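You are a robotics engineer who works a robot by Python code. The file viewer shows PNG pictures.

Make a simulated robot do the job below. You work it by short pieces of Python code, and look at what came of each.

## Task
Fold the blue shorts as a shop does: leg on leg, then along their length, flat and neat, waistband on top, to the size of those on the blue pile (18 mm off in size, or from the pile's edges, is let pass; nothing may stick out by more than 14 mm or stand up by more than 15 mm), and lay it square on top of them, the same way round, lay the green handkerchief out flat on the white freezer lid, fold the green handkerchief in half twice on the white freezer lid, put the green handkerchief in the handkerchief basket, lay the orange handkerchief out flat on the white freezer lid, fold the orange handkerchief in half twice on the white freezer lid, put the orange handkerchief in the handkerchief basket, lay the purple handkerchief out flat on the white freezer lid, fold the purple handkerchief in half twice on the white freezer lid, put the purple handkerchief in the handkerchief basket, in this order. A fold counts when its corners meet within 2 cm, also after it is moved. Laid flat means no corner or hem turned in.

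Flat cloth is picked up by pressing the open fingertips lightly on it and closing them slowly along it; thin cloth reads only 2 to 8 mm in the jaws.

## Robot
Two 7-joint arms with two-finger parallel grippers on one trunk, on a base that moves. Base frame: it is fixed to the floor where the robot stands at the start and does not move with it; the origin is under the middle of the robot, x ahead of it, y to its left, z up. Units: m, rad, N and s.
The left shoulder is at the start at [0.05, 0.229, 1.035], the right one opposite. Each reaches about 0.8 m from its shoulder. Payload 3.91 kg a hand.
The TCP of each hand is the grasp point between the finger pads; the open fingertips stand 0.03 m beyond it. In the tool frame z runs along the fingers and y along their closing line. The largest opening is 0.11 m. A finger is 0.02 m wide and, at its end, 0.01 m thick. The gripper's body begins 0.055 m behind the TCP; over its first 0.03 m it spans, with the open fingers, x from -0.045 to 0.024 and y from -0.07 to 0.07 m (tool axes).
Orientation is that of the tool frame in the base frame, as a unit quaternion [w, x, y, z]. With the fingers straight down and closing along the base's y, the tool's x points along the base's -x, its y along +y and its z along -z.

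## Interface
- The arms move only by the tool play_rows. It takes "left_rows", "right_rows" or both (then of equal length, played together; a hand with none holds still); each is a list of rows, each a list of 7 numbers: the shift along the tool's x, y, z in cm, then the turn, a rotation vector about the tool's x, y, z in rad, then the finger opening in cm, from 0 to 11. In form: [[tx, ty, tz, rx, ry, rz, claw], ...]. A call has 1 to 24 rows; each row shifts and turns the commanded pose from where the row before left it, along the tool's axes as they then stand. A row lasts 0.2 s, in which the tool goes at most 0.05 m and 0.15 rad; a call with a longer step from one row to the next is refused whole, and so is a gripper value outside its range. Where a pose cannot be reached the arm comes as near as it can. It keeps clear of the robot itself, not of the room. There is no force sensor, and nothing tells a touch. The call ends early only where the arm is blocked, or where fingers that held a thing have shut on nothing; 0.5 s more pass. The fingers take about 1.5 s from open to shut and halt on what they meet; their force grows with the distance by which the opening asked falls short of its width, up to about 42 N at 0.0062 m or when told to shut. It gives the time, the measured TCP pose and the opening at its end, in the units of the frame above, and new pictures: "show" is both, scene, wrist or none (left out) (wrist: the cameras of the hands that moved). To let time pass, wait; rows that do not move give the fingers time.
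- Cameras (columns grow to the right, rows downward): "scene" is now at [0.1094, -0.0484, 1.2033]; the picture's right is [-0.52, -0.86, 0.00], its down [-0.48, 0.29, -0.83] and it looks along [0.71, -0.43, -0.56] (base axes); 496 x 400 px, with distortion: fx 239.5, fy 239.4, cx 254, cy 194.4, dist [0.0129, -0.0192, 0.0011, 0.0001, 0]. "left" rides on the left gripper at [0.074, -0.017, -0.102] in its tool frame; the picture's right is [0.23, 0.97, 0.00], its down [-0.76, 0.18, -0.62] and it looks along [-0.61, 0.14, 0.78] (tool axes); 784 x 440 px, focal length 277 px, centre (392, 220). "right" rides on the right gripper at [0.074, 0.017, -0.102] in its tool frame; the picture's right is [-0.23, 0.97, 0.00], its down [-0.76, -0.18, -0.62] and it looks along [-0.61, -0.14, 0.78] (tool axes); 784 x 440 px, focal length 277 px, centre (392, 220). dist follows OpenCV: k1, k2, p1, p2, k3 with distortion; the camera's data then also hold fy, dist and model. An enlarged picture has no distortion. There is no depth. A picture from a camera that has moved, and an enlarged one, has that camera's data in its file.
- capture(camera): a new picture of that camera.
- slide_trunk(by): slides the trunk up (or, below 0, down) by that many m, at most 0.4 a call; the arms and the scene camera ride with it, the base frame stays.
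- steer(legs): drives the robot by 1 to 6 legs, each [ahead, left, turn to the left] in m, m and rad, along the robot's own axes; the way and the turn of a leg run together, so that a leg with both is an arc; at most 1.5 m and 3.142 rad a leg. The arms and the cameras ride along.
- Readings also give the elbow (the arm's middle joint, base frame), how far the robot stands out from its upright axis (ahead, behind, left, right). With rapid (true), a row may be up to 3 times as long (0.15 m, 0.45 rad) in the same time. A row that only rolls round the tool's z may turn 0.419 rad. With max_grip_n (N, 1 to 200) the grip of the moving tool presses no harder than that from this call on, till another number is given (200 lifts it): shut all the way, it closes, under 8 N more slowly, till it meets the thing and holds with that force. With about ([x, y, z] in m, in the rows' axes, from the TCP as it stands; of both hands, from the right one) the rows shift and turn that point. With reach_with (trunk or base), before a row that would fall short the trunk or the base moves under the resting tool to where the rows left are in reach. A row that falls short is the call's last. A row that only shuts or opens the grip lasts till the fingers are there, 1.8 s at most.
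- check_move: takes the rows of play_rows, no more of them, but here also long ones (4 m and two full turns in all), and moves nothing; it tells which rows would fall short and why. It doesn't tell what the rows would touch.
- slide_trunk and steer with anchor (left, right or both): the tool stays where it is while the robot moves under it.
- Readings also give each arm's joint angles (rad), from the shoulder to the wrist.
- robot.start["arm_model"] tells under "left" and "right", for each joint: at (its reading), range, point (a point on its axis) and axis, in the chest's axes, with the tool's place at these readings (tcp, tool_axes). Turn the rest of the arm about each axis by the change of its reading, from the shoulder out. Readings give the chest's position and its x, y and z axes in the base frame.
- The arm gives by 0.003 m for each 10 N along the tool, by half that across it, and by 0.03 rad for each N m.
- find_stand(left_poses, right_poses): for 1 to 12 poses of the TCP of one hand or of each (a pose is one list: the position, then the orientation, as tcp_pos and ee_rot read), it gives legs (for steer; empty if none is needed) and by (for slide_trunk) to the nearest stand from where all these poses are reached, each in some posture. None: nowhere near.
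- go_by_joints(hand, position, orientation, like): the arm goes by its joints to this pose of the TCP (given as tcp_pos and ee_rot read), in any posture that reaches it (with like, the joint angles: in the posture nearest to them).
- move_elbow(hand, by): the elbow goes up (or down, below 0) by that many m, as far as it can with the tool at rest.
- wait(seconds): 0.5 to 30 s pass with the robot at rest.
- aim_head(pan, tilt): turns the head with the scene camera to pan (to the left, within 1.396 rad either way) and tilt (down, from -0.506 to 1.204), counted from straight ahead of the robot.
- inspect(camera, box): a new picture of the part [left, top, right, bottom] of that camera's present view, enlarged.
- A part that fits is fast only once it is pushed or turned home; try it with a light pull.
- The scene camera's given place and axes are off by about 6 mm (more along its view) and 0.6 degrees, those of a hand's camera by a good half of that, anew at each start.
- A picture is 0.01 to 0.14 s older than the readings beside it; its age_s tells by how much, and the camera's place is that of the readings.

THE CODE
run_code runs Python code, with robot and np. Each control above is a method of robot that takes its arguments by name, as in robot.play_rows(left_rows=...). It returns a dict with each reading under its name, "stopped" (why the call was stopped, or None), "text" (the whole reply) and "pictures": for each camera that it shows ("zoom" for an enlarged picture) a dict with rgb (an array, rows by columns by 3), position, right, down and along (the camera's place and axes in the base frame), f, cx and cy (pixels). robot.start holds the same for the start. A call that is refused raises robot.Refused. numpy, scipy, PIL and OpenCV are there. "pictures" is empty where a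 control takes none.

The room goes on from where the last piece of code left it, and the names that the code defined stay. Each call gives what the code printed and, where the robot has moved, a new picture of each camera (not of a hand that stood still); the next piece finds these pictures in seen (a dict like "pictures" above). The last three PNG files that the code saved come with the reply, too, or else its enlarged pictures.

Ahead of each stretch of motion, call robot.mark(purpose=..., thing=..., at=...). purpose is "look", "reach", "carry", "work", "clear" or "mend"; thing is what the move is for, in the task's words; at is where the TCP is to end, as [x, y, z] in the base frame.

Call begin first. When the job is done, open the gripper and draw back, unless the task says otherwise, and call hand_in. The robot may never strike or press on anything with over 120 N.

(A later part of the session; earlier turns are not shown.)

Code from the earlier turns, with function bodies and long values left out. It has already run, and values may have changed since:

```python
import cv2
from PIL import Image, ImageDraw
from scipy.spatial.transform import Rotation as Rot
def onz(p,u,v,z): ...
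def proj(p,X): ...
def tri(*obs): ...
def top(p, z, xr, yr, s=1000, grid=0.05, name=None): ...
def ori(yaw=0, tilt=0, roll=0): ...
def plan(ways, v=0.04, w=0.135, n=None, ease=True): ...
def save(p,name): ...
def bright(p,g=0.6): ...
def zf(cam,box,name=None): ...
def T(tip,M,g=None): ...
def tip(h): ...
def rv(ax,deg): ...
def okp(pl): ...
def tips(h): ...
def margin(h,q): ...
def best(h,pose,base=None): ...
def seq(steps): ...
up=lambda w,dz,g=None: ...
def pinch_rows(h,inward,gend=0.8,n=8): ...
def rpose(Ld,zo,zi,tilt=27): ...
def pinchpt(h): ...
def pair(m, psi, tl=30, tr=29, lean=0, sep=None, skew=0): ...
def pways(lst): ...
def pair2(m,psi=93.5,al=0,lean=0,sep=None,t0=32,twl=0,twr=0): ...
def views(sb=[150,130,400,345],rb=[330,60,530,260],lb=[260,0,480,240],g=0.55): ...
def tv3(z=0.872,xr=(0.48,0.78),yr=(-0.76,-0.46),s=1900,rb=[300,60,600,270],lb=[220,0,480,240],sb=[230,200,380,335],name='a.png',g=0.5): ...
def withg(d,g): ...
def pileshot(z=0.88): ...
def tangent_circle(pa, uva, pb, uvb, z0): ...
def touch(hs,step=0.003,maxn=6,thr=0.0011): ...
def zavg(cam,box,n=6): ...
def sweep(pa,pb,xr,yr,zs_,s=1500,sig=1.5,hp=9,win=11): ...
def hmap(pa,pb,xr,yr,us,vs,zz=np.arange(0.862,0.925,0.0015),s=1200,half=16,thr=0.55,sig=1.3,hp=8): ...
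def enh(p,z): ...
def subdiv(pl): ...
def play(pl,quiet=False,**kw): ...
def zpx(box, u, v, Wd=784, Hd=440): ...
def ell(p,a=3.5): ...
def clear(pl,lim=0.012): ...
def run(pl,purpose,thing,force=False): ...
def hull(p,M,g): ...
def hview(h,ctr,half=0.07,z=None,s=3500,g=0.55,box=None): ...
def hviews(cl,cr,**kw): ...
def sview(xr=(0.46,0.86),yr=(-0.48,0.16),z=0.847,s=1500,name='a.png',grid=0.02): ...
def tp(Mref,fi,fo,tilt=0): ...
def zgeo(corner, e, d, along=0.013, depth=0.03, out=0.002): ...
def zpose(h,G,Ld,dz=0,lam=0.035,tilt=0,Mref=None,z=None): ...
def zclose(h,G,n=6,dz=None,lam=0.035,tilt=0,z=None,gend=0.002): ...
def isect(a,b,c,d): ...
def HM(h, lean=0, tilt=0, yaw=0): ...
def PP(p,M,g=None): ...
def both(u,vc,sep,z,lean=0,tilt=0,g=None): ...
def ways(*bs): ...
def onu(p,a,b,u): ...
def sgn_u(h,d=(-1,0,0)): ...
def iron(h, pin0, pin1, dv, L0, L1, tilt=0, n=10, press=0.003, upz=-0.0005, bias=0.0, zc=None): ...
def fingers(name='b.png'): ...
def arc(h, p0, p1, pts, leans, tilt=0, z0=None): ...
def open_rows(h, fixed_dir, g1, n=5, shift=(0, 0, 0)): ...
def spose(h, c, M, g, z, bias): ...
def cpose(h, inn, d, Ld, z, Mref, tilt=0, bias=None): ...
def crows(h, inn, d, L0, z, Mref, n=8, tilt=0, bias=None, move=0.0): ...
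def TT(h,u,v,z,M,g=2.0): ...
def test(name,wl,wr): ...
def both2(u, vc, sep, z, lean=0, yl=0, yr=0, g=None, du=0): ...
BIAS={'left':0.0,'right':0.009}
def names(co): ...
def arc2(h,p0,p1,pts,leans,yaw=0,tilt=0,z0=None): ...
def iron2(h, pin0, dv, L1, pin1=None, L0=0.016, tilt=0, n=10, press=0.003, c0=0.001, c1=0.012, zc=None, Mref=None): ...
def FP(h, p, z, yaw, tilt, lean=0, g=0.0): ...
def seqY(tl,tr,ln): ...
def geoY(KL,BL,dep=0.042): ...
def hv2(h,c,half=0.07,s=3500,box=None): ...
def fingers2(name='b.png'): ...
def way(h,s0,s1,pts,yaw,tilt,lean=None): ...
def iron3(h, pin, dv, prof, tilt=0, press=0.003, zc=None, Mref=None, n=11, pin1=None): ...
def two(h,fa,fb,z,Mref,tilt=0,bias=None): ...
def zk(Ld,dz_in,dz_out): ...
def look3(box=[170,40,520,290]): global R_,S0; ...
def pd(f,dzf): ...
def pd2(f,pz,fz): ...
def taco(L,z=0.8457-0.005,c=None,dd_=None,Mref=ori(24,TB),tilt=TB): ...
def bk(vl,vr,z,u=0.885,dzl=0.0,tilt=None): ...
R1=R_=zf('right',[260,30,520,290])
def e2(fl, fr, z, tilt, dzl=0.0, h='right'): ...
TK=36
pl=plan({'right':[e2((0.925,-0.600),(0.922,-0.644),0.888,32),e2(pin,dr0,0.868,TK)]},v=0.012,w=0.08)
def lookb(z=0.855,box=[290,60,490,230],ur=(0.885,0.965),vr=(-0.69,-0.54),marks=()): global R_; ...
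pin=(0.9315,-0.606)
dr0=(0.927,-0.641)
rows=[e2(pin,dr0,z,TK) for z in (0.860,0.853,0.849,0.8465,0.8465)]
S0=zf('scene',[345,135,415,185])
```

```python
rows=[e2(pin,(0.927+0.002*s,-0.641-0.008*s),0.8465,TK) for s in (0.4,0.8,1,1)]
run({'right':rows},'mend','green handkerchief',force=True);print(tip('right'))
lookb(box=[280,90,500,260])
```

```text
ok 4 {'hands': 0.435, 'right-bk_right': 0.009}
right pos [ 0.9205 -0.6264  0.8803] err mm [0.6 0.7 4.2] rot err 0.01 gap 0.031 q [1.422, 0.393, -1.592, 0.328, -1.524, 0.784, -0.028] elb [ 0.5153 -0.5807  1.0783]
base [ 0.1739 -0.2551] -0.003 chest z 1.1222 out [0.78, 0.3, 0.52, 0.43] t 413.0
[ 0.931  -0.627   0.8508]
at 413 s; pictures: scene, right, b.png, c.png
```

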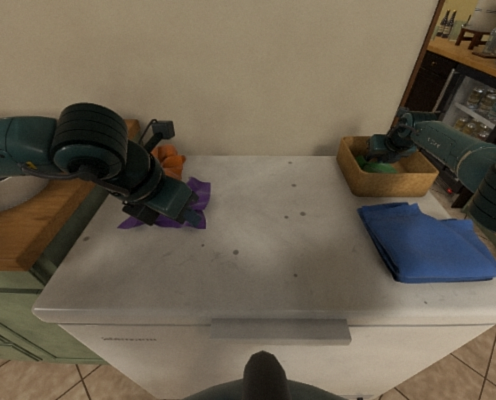

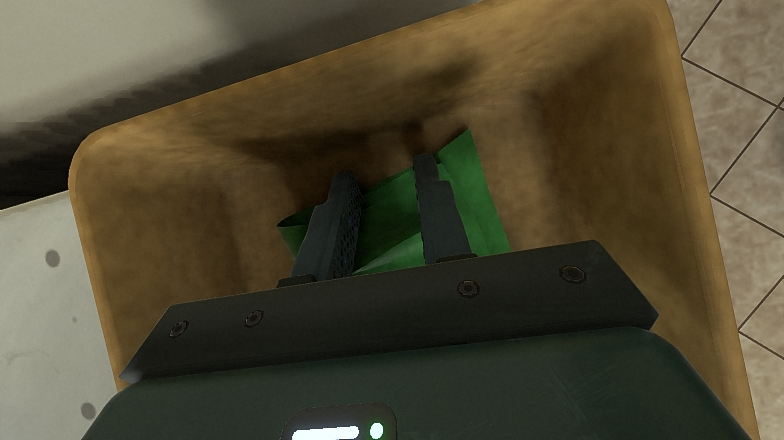

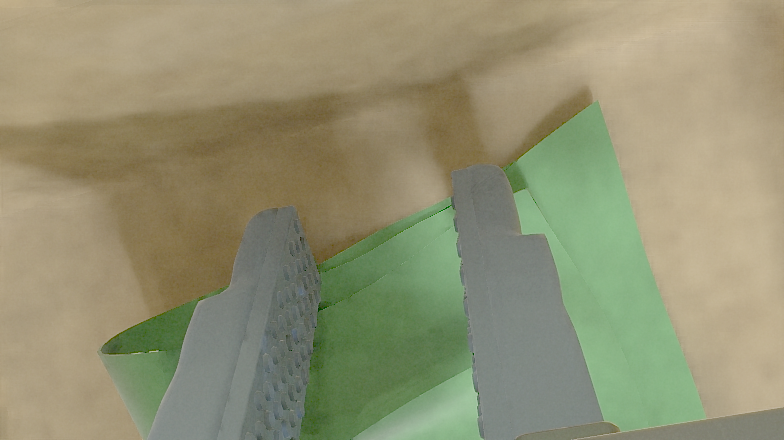

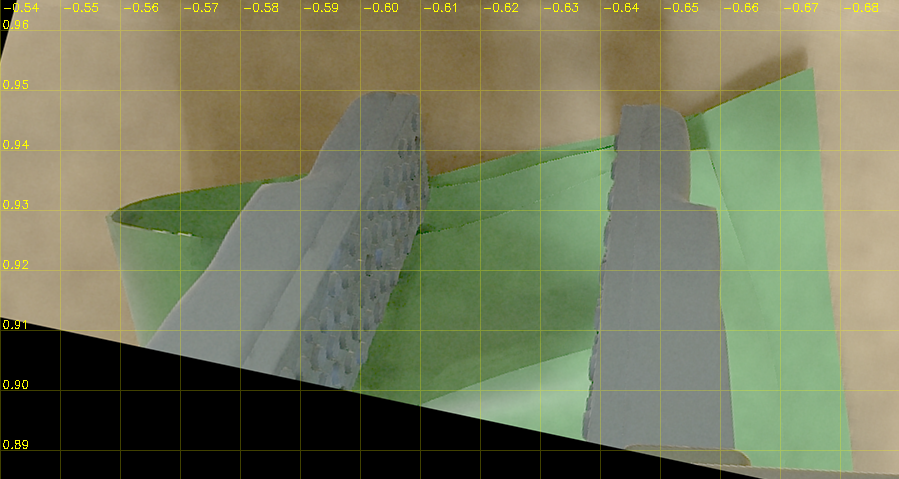

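```python
rows=[e2(pin,(0.929,-0.649),0.8475,TK,dzl=-0.0018)]*2+[e2(pin,(0.929,-0.649-0.007*s),0.8475,TK,dzl=-0.0018) for s in (0.5,1,1)]
run({'right':rows},'mend','green handkerchief',force=True);print(tips('right'))
lookb(box=[280,90,500,260])
```

```text
ok 5 {'hands': 0.434, 'right-bk_right': 0.008}
right pos [ 0.9212 -0.6278  0.8798] err mm [1.3 1.9 3.7] rot err 0.006 gap 0.0403 q [1.424, 0.394, -1.611, 0.34, -1.546, 0.778, -0.01] elb [ 0.5147 -0.5818  1.0789]
base [ 0.1739 -0.255 ] -0.002 chest z 1.1222 out [0.78, 0.3, 0.52, 0.43] t 414.1
(array([ 0.94  , -0.6041,  0.8549]), array([ 0.9377, -0.6544,  0.8563]))
at 414 s; pictures: scene, right, b.png, c.png
```

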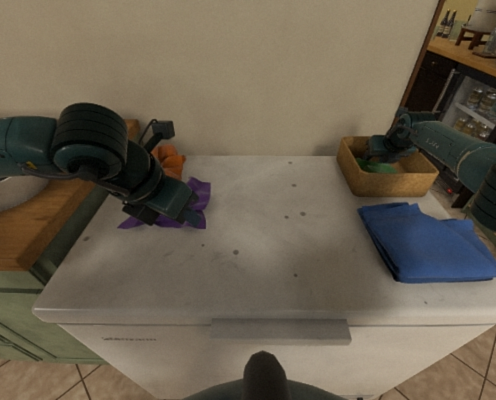

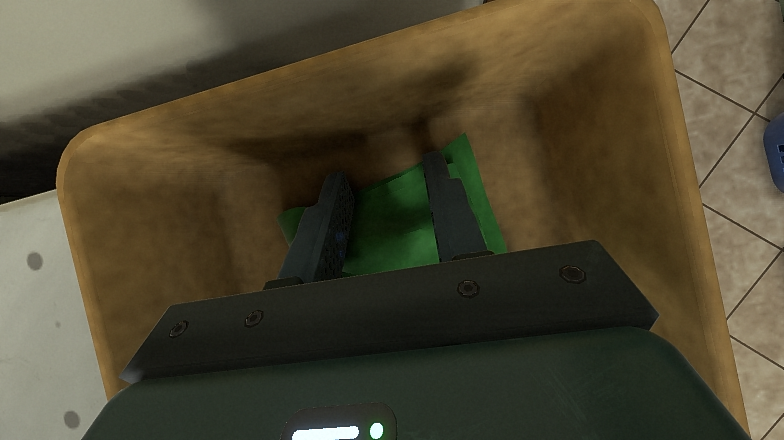

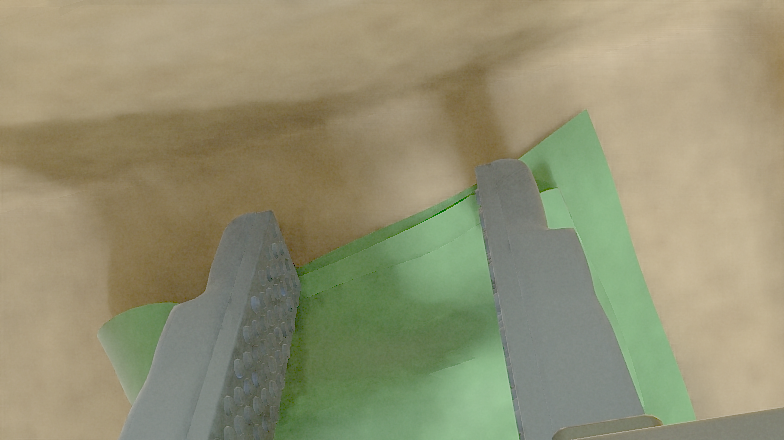

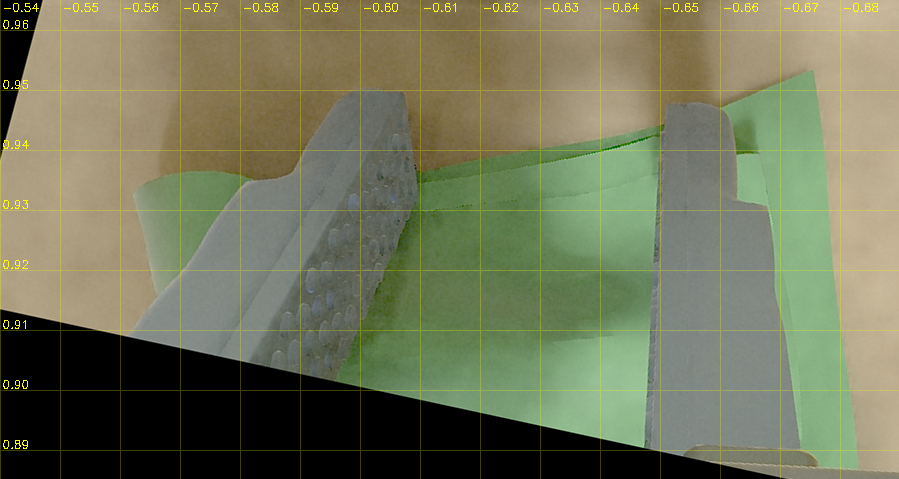

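```python
rows=[e2(pin,(0.929+0.005*s,-0.656-0.005*s),0.8475,TK,dzl=-0.0018) for s in (0.4,0.8,1,1)]
run({'right':rows},'mend','green handkerchief',force=True);print(tips('right'))
lookb(box=[280,90,500,260])
```

```text
ok 4 {'hands': 0.444, 'right-bk_right': -0.0}
right pos [ 0.9216 -0.6318  0.8803] err mm [-0.7  1.5  4.2] rot err 0.021 gap 0.0441 q [1.412, 0.271, -1.676, 0.047, -1.241, 0.794, -0.356] elb [ 0.5238 -0.5444  1.0761]
base [ 0.1739 -0.2551] -0.003 chest z 1.1263 out [0.78, 0.3, 0.52, 0.43] t 415.0
(array([ 0.9388, -0.6048,  0.8556]), array([ 0.9403, -0.6589,  0.8569]))
at 415 s; pictures: scene, right, b.png, c.png
```

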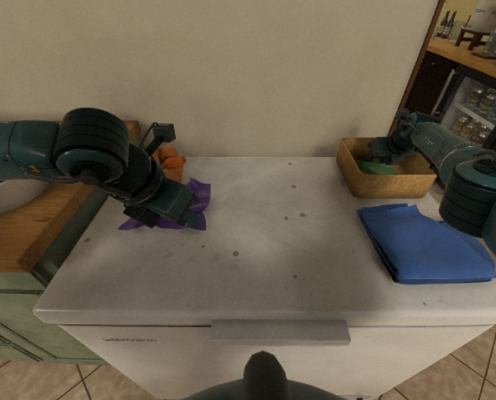

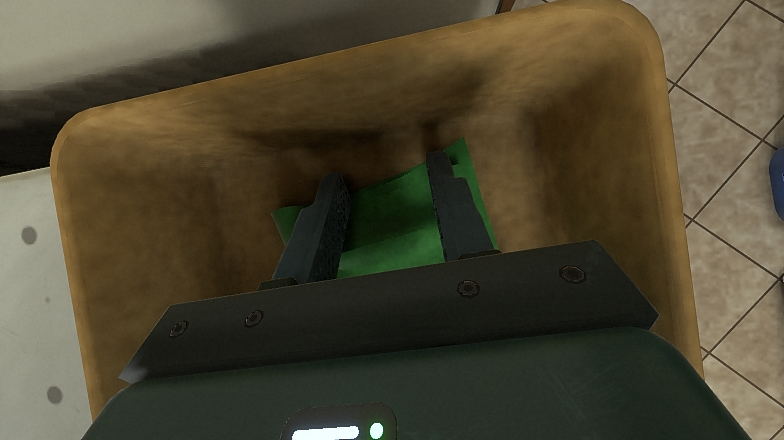

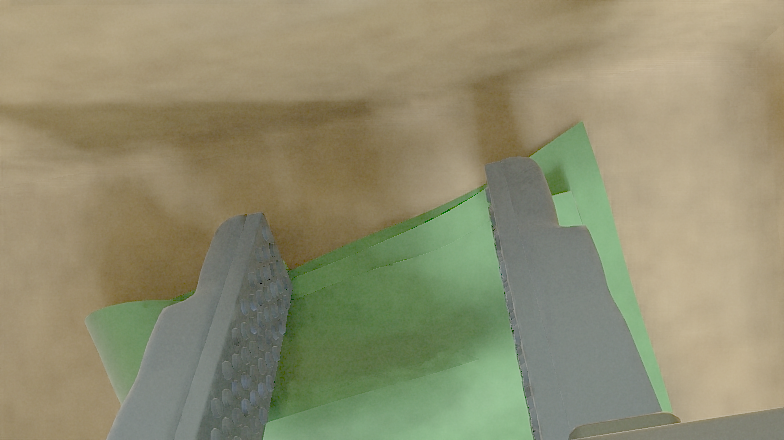

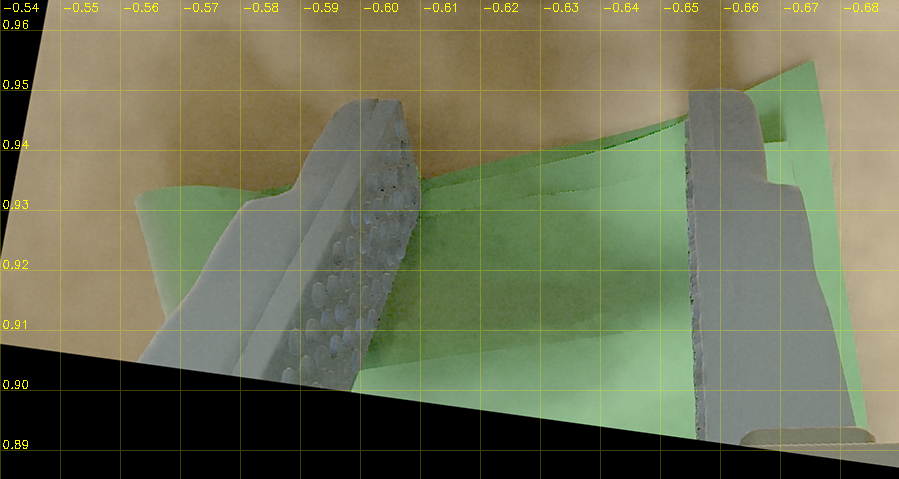

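```python
pl=plan({'right':[e2((0.9305,-0.606),(0.931,-0.660),0.858,TK,dzl=-0.001),e2((0.918,-0.595),(0.916,-0.658),0.874,TK)]},v=0.008,w=0.08)
run(pl,'mend','green handkerchief',force=True)
lookb(box=[270,70,510,280],ur=(0.87,0.965),vr=(-0.70,-0.55))
S0=zf('scene',[355,145,405,181]);save(bright(S0,0.5),'a.png')
```

```text
ok 5 {'hands': 0.433, 'right-bk_right': 0.0}
right pos [ 0.9051 -0.6249  0.9032] err mm [-1.6  1.5 -0.4] rot err 0.014 gap 0.0534 q [1.541, 0.552, -1.857, 0.658, -1.447, 0.744, 0.178] elb [ 0.4974 -0.6272  1.113 ]
base [ 0.1739 -0.255 ] -0.002 chest z 1.1266 out [0.76, 0.3, 0.52, 0.44] t 416.4
at 416 s; pictures: scene, right, b.png, c.png, a.png
```

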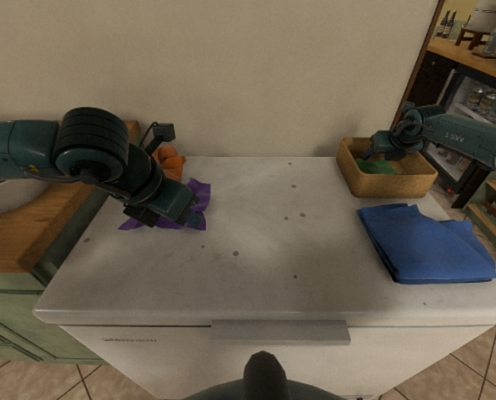

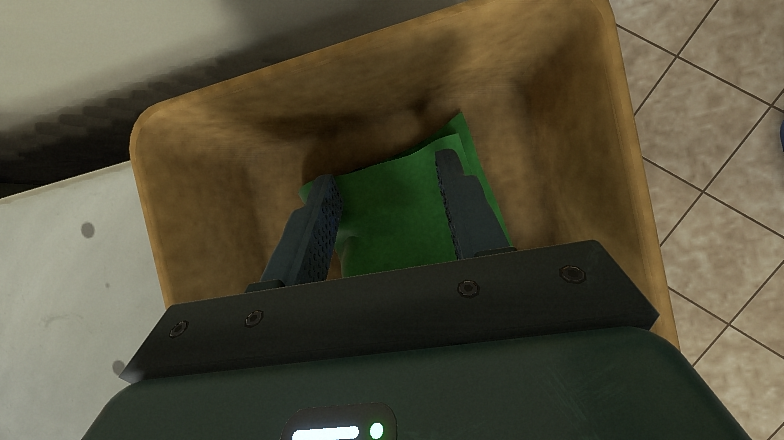

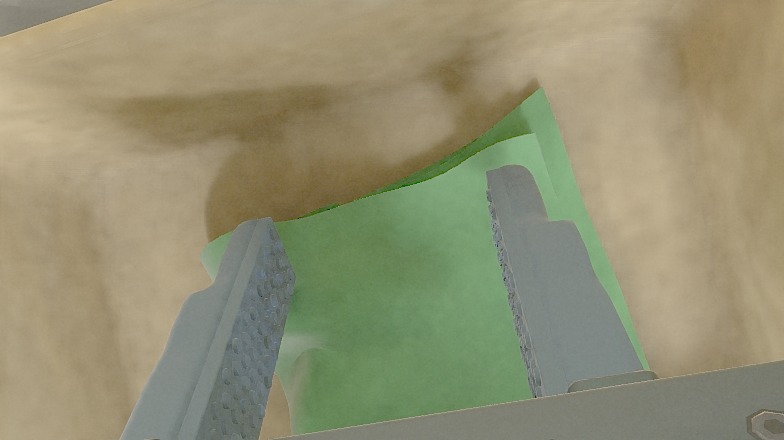

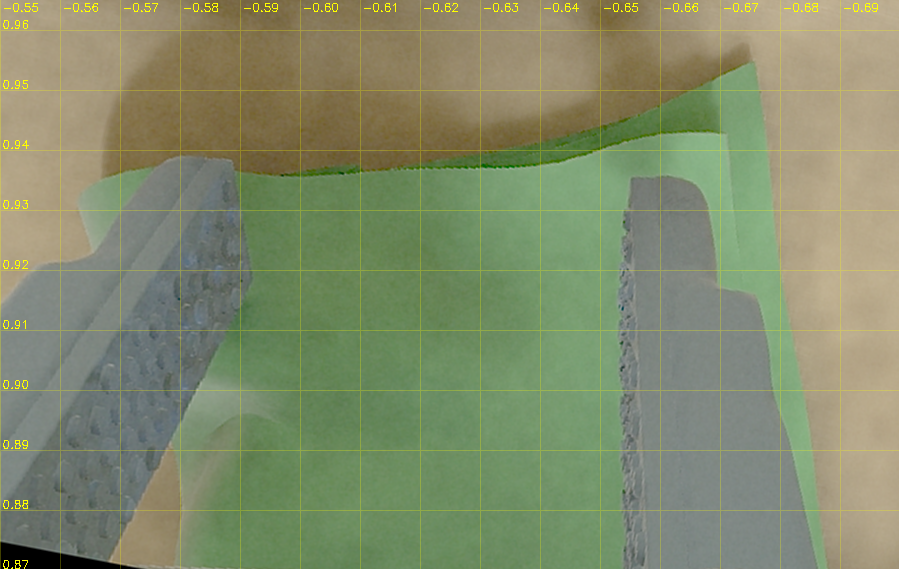

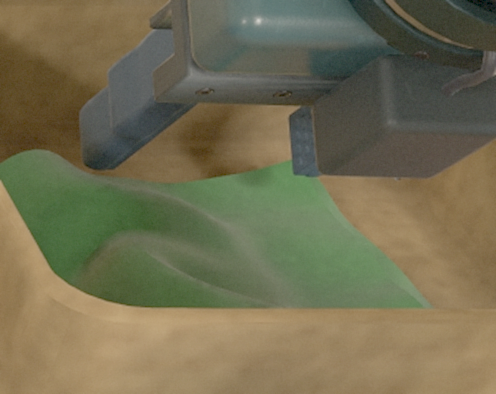

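```python
R2=zf('right',[390,95,480,175]);save(bright(R2,0.33),'b.png')
im2=top(bright(R2,0.4),0.853,(0.925,0.965),(-0.69,-0.61),s=12000,grid=0);gch=im2[...,1].astype(float);gch=np.clip((gch-70)/(190-70),0,1)*255
Image.fromarray(gch.astype(np.uint8)).save('c.png')
```

```text
at 416 s; pictures: b.png, c.png
```

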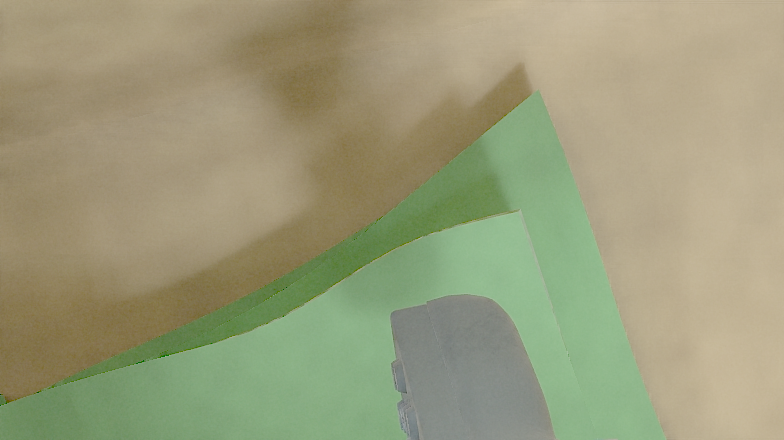

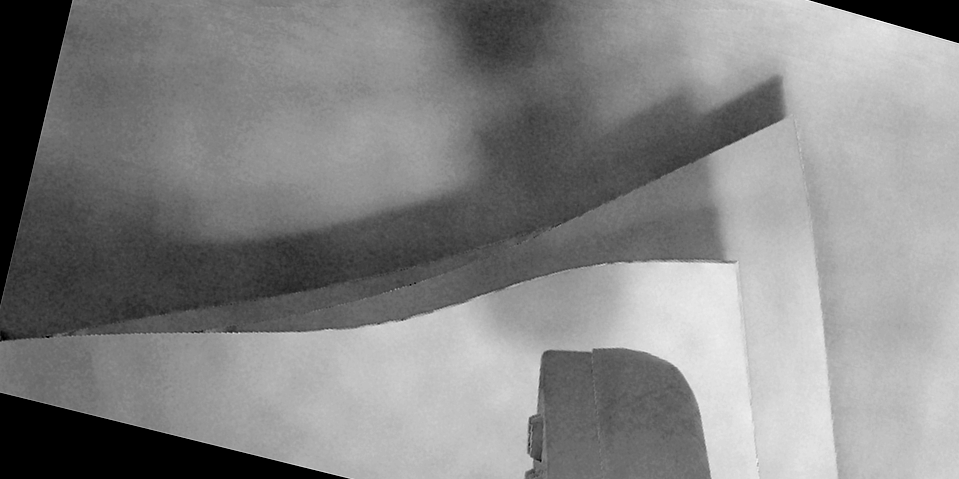

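```python
a0,b0=np.array((0.872,-0.598)),np.array((0.878,-0.652))
def mv(p,s,c=np.array((0.885,-0.628)),ang=-5,sh=np.array((-0.018,0.012))):
    a=np.radians(ang*s);Rm=np.array([[np.cos(a),-np.sin(a)],[np.sin(a),np.cos(a)]]);return c+Rm@(p-c)+sh*s
TK=24
pl=seq([({'right':[e2(a0+(0.015,0),b0+(0.012,-0.002),0.882,28),e2(a0,b0,0.868,TK),e2(a0,b0,0.8475,TK)]},dict(v=0.012,w=0.08)),
 ({'right':[e2(mv(a0,s),mv(b0,s),0.8475,TK) for s in (0,0.25,0.5,0.75,1,1)]},dict(raw=True)),
 ({'right':[e2(mv(a0,1),mv(b0,1),0.865,TK),e2((0.895,-0.583),(0.895,-0.665),0.880,30)]},dict(v=0.012,w=0.08))])
run(pl,'mend','green handkerchief',force=min(clear(pl).values())>0.0)
lookb(box=[260,50,520,290],ur=(0.82,0.965),vr=(-0.70,-0.54))
```

```text
ok 17 {'hands': 0.416, 'right-bk_near': 0.002, 'right-bk_left': 0.008, 'right-bk_right': 0.004}
right pos [ 0.886  -0.6219  0.9093] err mm [-1.8  2.3 -1.2] rot err 0.012 gap 0.0719 q [1.567, 0.572, -1.833, 0.695, -1.431, 0.885, 0.136] elb [ 0.4952 -0.6322  1.121 ]
base [ 0.1739 -0.255 ] -0.002 chest z 1.1266 out [0.74, 0.3, 0.52, 0.44] t 420.3
at 420 s; pictures: scene, right, b.png, c.png
```

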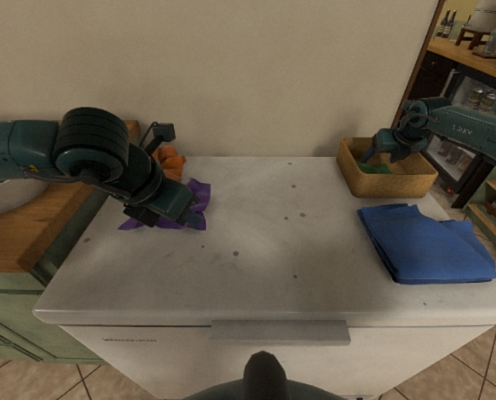

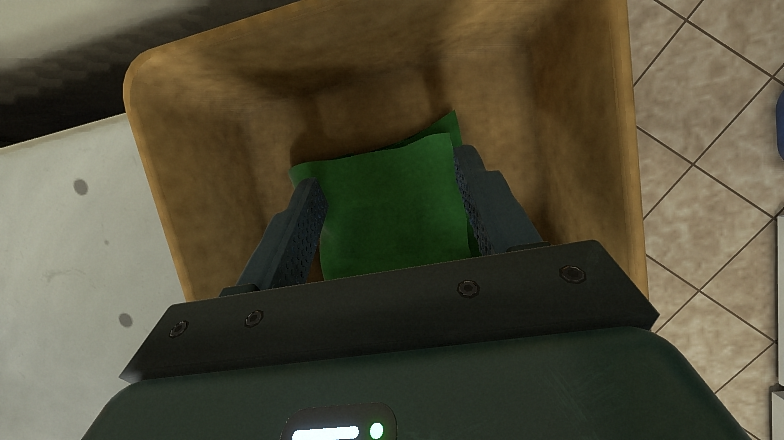

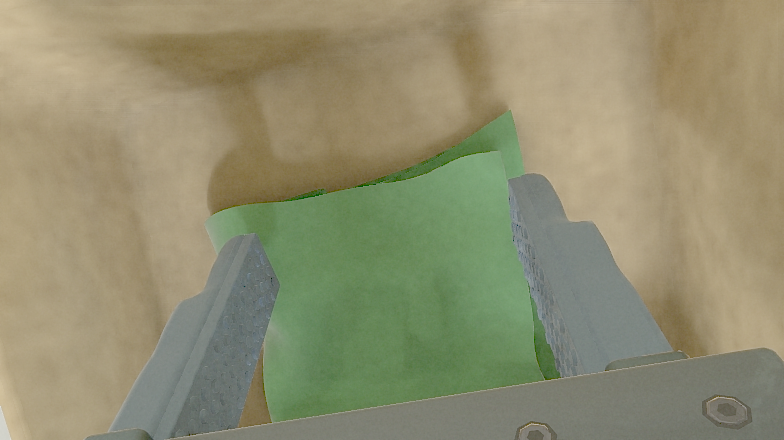

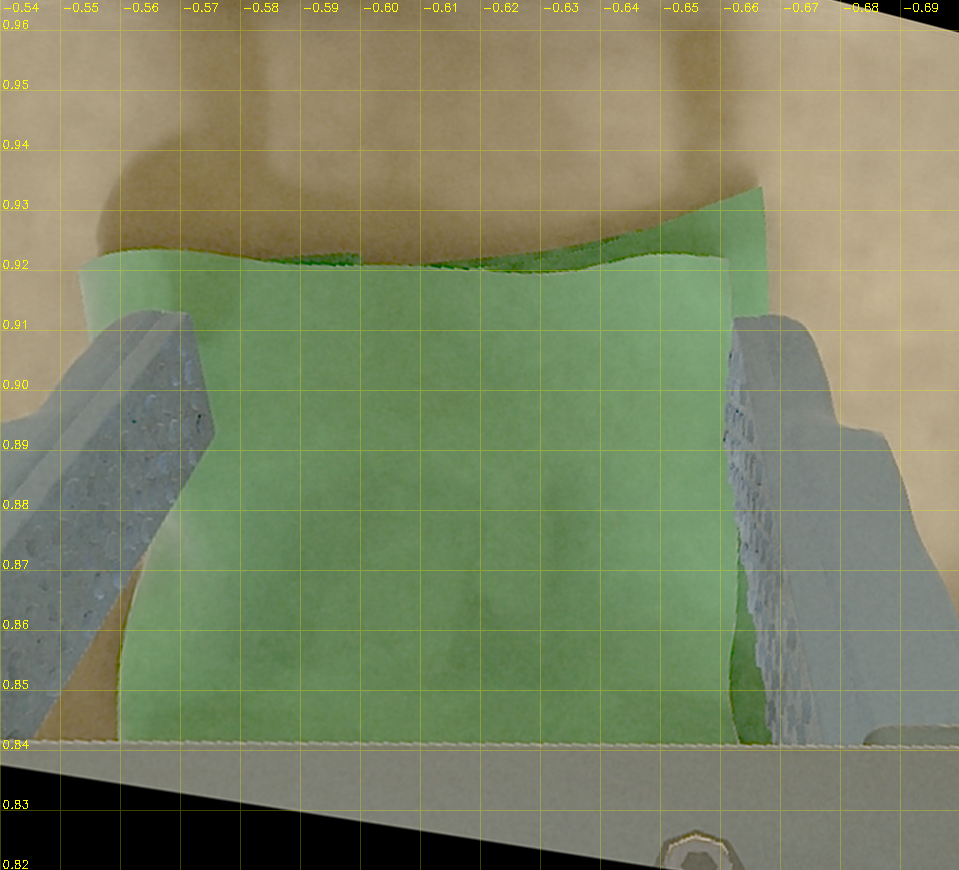

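```python
TK=30;pin=(0.912,-0.586)
def e3(fl,fr,zl,zr,tilt=None): return e2(fl,fr,zr,TK if tilt is None else tilt,dzl=zl-zr)
pl=seq([({'right':[e3(pin,(0.912,-0.676),0.864,0.864),e3(pin,(0.912,-0.676),0.847,0.8476)]},dict(v=0.008,w=0.08)),
 ({'right':[e3(pin,(0.912,v),0.847,0.8476) for v in (-0.676,-0.672,-0.668,-0.663,-0.663)]},dict(raw=True))])
run(pl,'mend','green handkerchief',force=min(clear(pl).values())>0.0);print(tips('right'))
lookb(box=[290,80,530,260],ur=(0.87,0.955),vr=(-0.70,-0.56))
S0=zf('scene',[355,145,405,181]);save(bright(S0,0.5),'a.png')
```

```text
ok 11 {'hands': 0.437, 'right-bk_right': 0.003}
right pos [ 0.9037 -0.6239  0.8813] err mm [-1.1  0.6  3.5] rot err 0.017 gap 0.0658 q [1.466, 0.414, -1.759, 0.367, -1.353, 0.873, -0.058] elb [ 0.5134 -0.5875  1.0919]
base [ 0.1739 -0.2551] -0.003 chest z 1.1264 out [0.76, 0.3, 0.52, 0.42] t 422.7
(array([ 0.9193, -0.5861,  0.8557]), array([ 0.9183, -0.6619,  0.8551]))
at 423 s; pictures: scene, right, b.png, c.png, a.png
```

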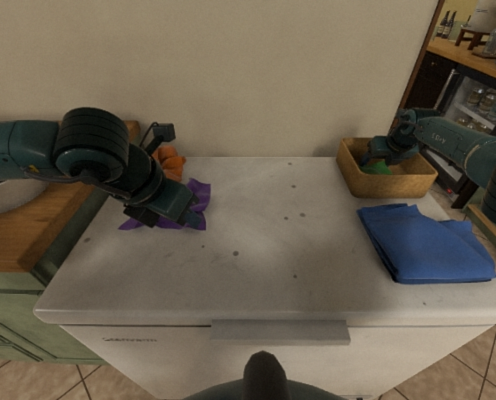

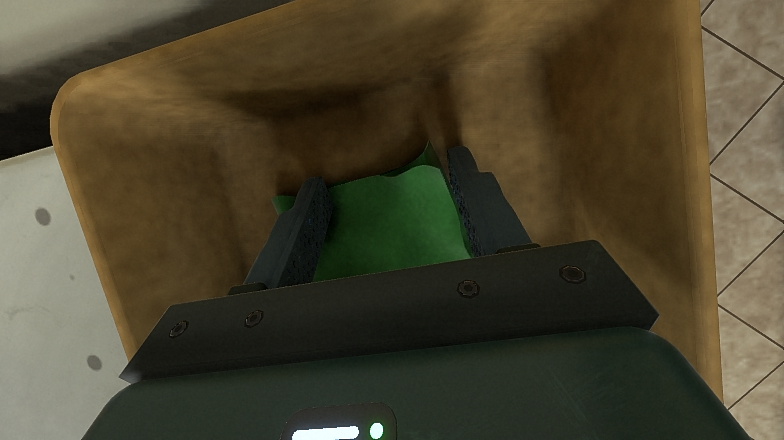

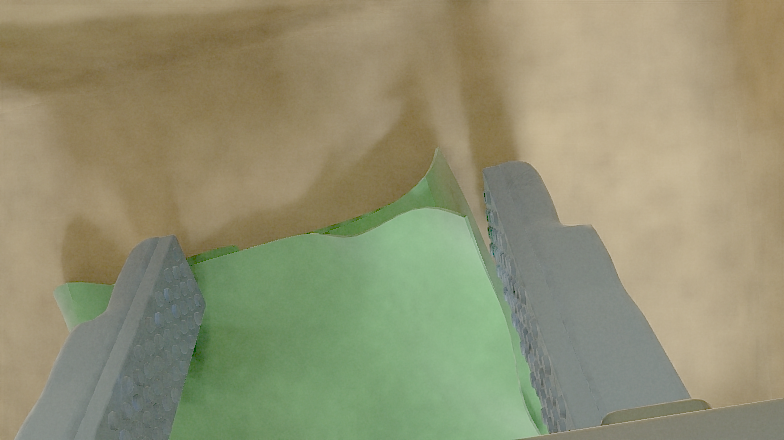

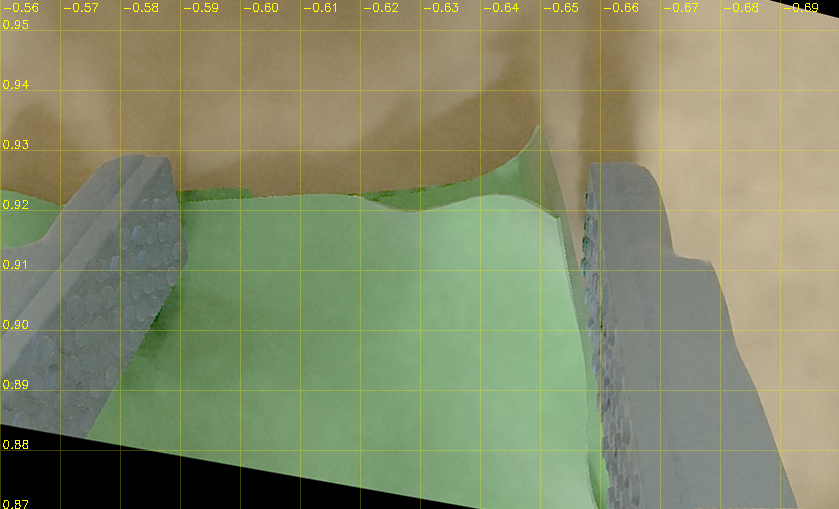

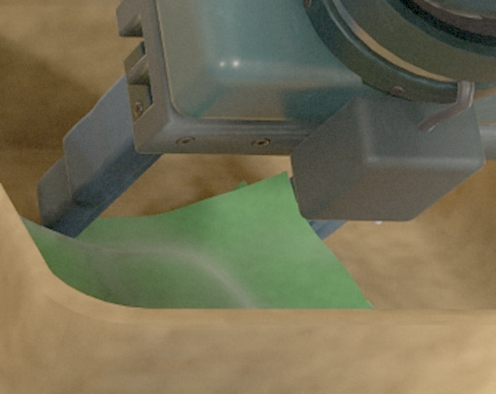

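```python
for sp in [(242,183),(285,172)]:
    print(sp,'c2',tri((R_,437,150),(S0,*sp)),'c1',tri((R_,466,217),(S0,*sp)))
S1=zf('scene',[370,156,394,175]);save(bright(S1,0.42),'a.png')
R2=zf('right',[380,125,480,205]);save(bright(R2,0.33),'b.png')
```

```text
(242, 183) c2 (array([ 0.9324, -0.6504,  0.8617]), [0.0011, 0.0011]) c1 (array([ 0.9205, -0.649 ,  0.8679]), [0.004, 0.004])
(285, 172) c2 (array([ 0.9286, -0.6543,  0.8704]), [0.0061, 0.0061]) c1 (array([ 0.9177, -0.6531,  0.8754]), [0.0012, 0.0012])
at 423 s; pictures: a.png, b.png
```

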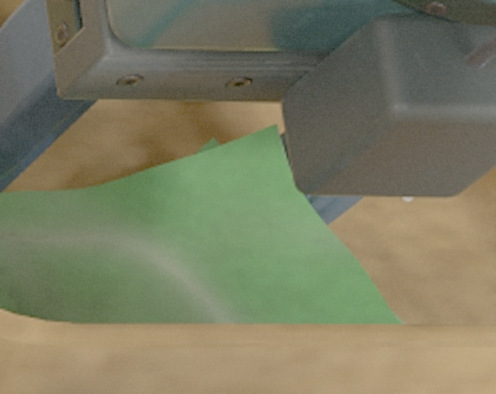

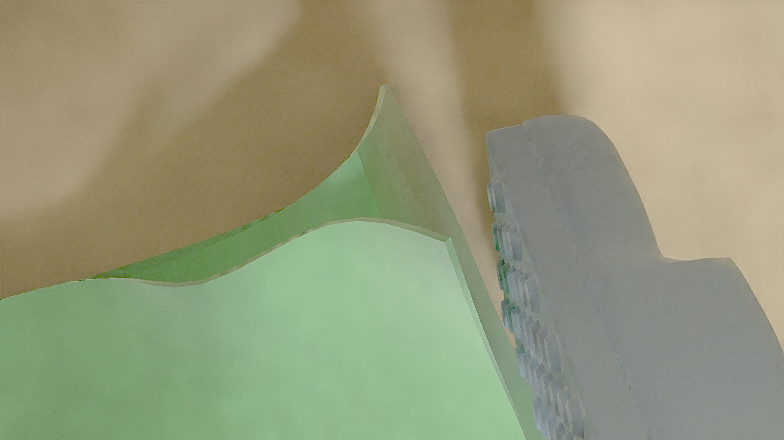

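```python
rows=[e3(pin,(0.912,-0.662),0.847,0.8495),e3(pin,(0.912,-0.660),0.847,0.8512),e3(pin,(0.912,-0.655),0.847,0.8515),e3(pin,(0.912,-0.649),0.847,0.8515),e3(pin,(0.912,-0.649),0.847,0.8515)]
run({'right':rows},'mend','green handkerchief',force=True);print(tips('right'))
lookb(box=[290,80,530,260],ur=(0.87,0.955),vr=(-0.70,-0.56))
S0=zf('scene',[355,145,405,181]);save(bright(S0,0.5),'a.png')
```

```text
ok 5 {'hands': 0.423, 'right-bk_left': 0.007, 'right-bk_right': 0.012}
right pos [ 0.9034 -0.615   0.8835] err mm [-1.4  0.5  3.8] rot err 0.015 gap 0.0522 q [1.497, 0.435, -1.833, 0.483, -1.438, 0.85, 0.073] elb [ 0.5125 -0.5943  1.1001]
base [ 0.1739 -0.2551] -0.003 chest z 1.1264 out [0.76, 0.3, 0.52, 0.41] t 423.8
(array([ 0.919 , -0.5857,  0.8559]), array([ 0.9181, -0.6478,  0.8595]))
at 424 s; pictures: scene, right, b.png, c.png, a.png
```

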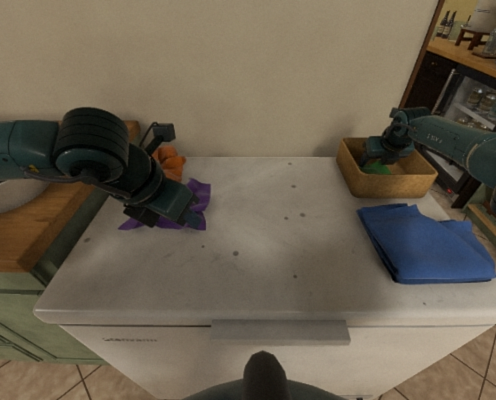

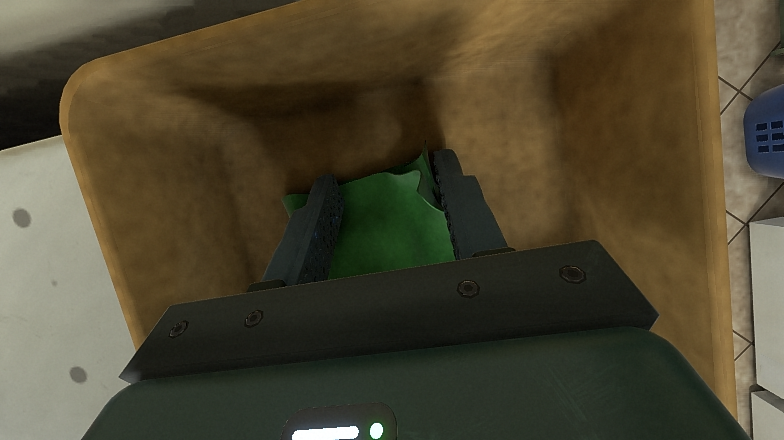

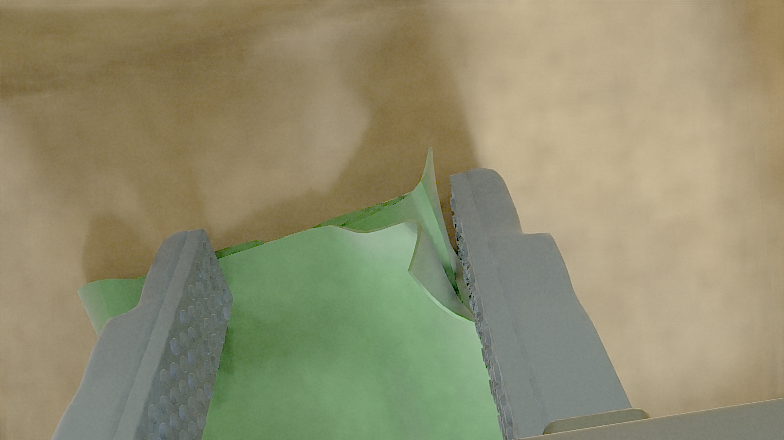

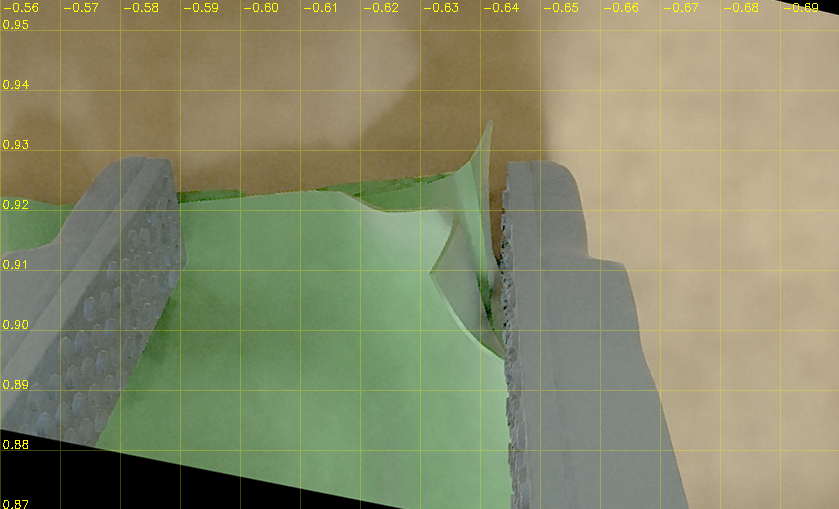

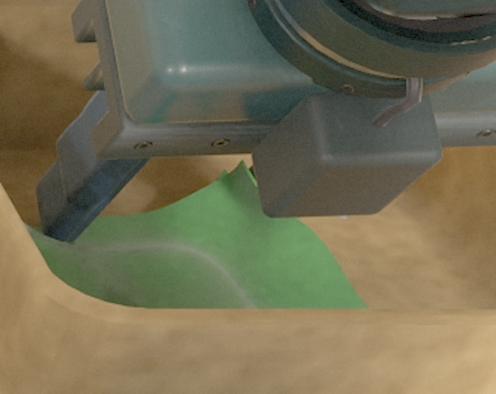

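```python
S1=zf('scene',[368,154,390,172]);save(bright(S1,0.42),'a.png')
R2=zf('right',[385,130,465,220]);save(bright(R2,0.3),'b.png');print(R2['position'])
```

```text
[ 0.9161 -0.6283  1.0092]
at 424 s; pictures: a.png, b.png
```

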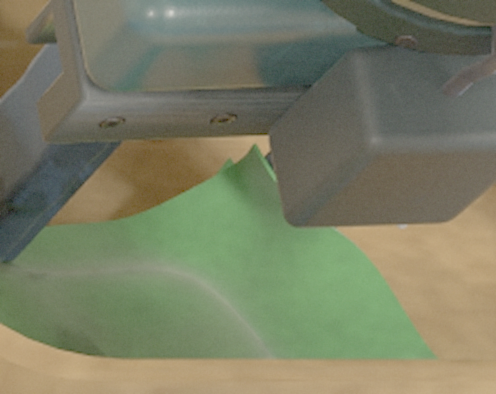

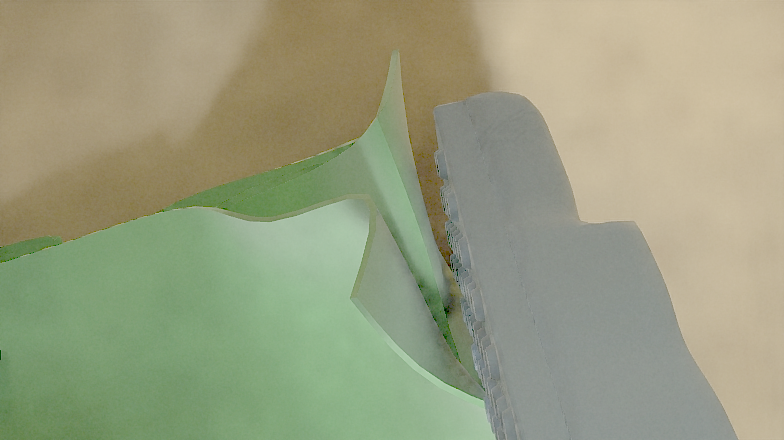

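```python
for sp in [(230,159),(255,146)]:
    print(sp,'c2',tri((R2,396,50),(S1,*sp)),'ridge',tri((R2,378,118),(S1,*sp)),'c1',tri((R2,352,296),(S1,*sp)))
print(onz(R2,445,265,0.852),onz(R2,357,140,0.853))
```

```text
(230, 159) c2 (array([ 0.9325, -0.6425,  0.8663]), [0.0019, 0.0019]) ridge (array([ 0.9261, -0.6389,  0.8704]), [0.0017, 0.0017]) c1 (array([ 0.9106, -0.6312,  0.88  ]), [0.0, 0.0])
(255, 146) c2 (array([ 0.9309, -0.6436,  0.8713]), [0.0038, 0.0038]) ridge (array([ 0.9247, -0.6402,  0.8752]), [0.0035, 0.0035]) c1 (array([ 0.9098, -0.6328,  0.8843]), [0.0019, 0.0019])
[ 0.9106 -0.6429  0.852 ] [ 0.9264 -0.6358  0.853 ]
at 424 s; pictures: none, as the robot has not moved
```

```python
n=7;rows=[e3((0.912,-0.586-0.017*s),(0.912,-0.649-0.015*s),0.847,0.8515+0.011*s) for s in np.arange(1,n+1)/n]
rows+=rows[-1:]
print(clear({'right':rows},0.02))
run({'right':rows},'mend','green handkerchief',force=min(clear({'right':rows}).values())>0);print(tips('right'))
lookb(box=[290,80,530,260],ur=(0.87,0.955),vr=(-0.70,-0.56))
S0=zf('scene',[355,145,405,181]);save(bright(S0,0.5),'a.png')
```

```text
{'hands': 0.407, 'right-bk_left': 0.007, 'right-bk_right': 0.02}
ok 8 {'hands': 0.407, 'right-bk_left': 0.007}
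right pos [ 0.9031 -0.6235  0.8882] err mm [-1.2  2.6  4. ] rot err 0.016 gap 0.0513 q [1.543, 0.443, -1.96, 0.586, -1.599, 0.827, 0.222] elb [ 0.5114 -0.5969  1.1108]
base [ 0.1739 -0.255 ] -0.002 chest z 1.1264 out [0.76, 0.3, 0.52, 0.41] t 425.6
(array([ 0.919 , -0.5998,  0.8562]), array([ 0.9183, -0.6594,  0.8704]))
at 426 s; pictures: scene, right, b.png, c.png, a.png
```

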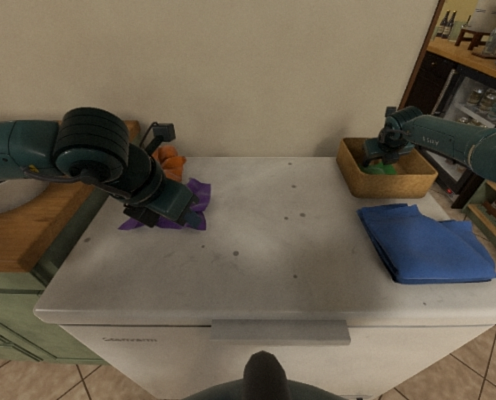

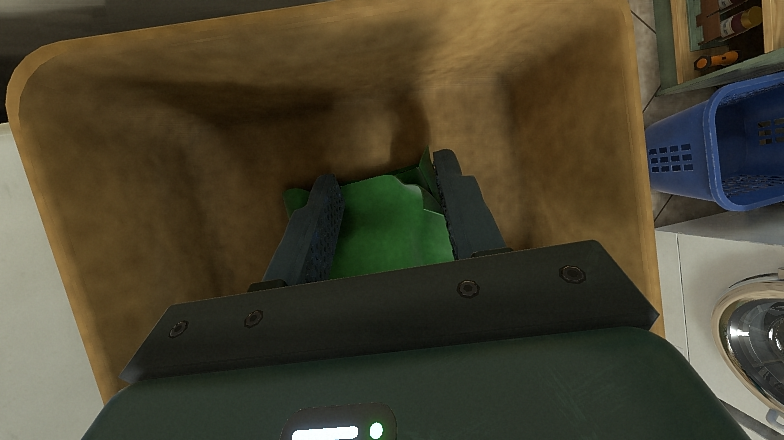

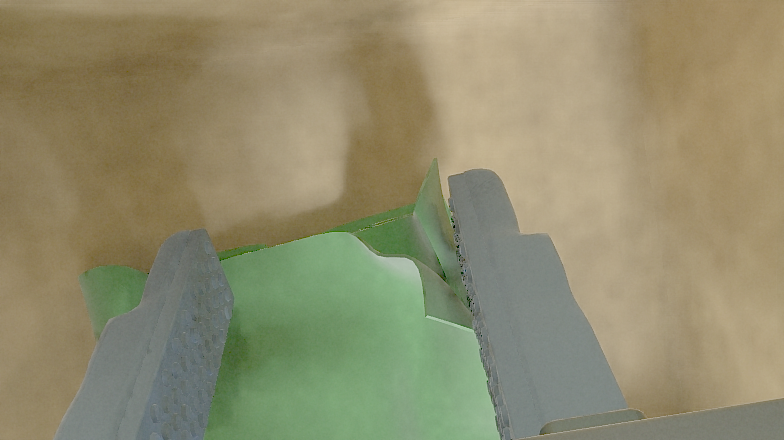

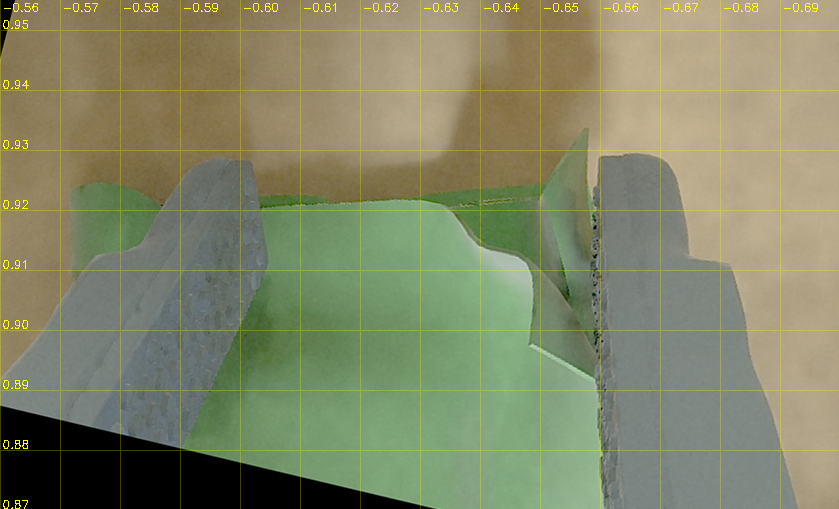

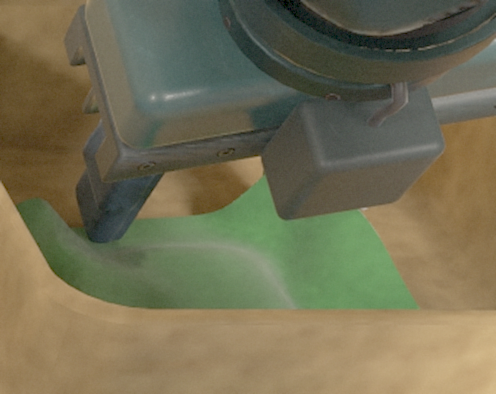

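```python
R2=zf('right',[385,135,465,225]);save(bright(R2,0.3),'b.png');print(R2['position'])
for px in [(400,50)]: pass
im=bright(R2,0.3)['rgb'].copy()
for m in [(0.9275,-0.662,0.852),(0.912,-0.665,0.852),(0.924,-0.64,0.852)]:
    x,y=proj(R2,[m])[0];cv2.drawMarker(im,(int(x),int(y)),(255,0,0),cv2.MARKER_CROSS,10,1)
Image.fromarray(im).save('c.png')
```

```text
[ 0.9139 -0.6143  1.0148]
at 426 s; pictures: b.png, c.png
```

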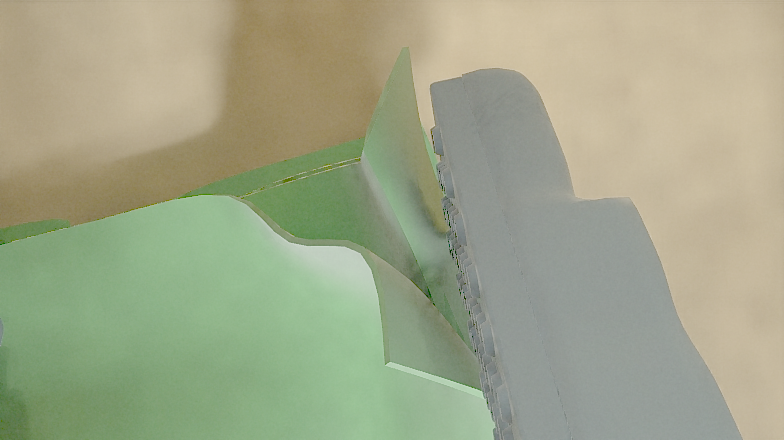

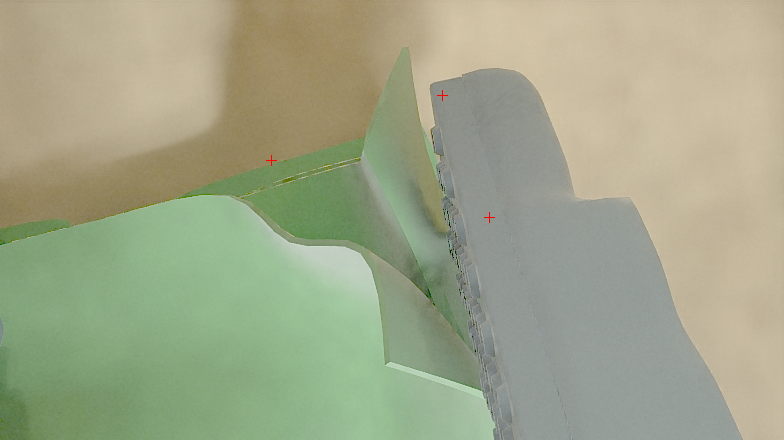

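```python
n=6;rows=[e3((0.912,-0.603+0.003*s),(0.912,-0.664+0.0095*min(1,1.5*s)),0.847+0.0005*s,0.8625-0.0155*s) for s in np.arange(1,n+1)/n]
rows+=rows[-1:]
print(clear({'right':rows},0.02))
run({'right':rows},'mend','green handkerchief',force=min(clear({'right':rows}).values())>0);print(tips('right'))
lookb(box=[290,100,510,260],ur=(0.87,0.955),vr=(-0.70,-0.56))
S0=zf('scene',[355,145,405,181]);save(bright(S0,0.5),'a.png')
```

```text
{'hands': 0.412, 'right-bk_left': 0.009, 'right-bk_right': 0.006}
ok 7 {'hands': 0.412, 'right-bk_left': 0.009, 'right-bk_right': 0.006}
right pos [ 0.9034 -0.6266  0.8812] err mm [-1.4  1.2  3.5] rot err 0.018 gap 0.0423 q [1.464, 0.426, -1.747, 0.375, -1.353, 0.867, -0.061] elb [ 0.5124 -0.591   1.0919]
base [ 0.1739 -0.255 ] -0.002 chest z 1.1264 out [0.76, 0.3, 0.52, 0.43] t 427.5
(array([ 0.9191, -0.6003,  0.8558]), array([ 0.9183, -0.6526,  0.855 ]))
at 428 s; pictures: scene, right, b.png, c.png, a.png
```

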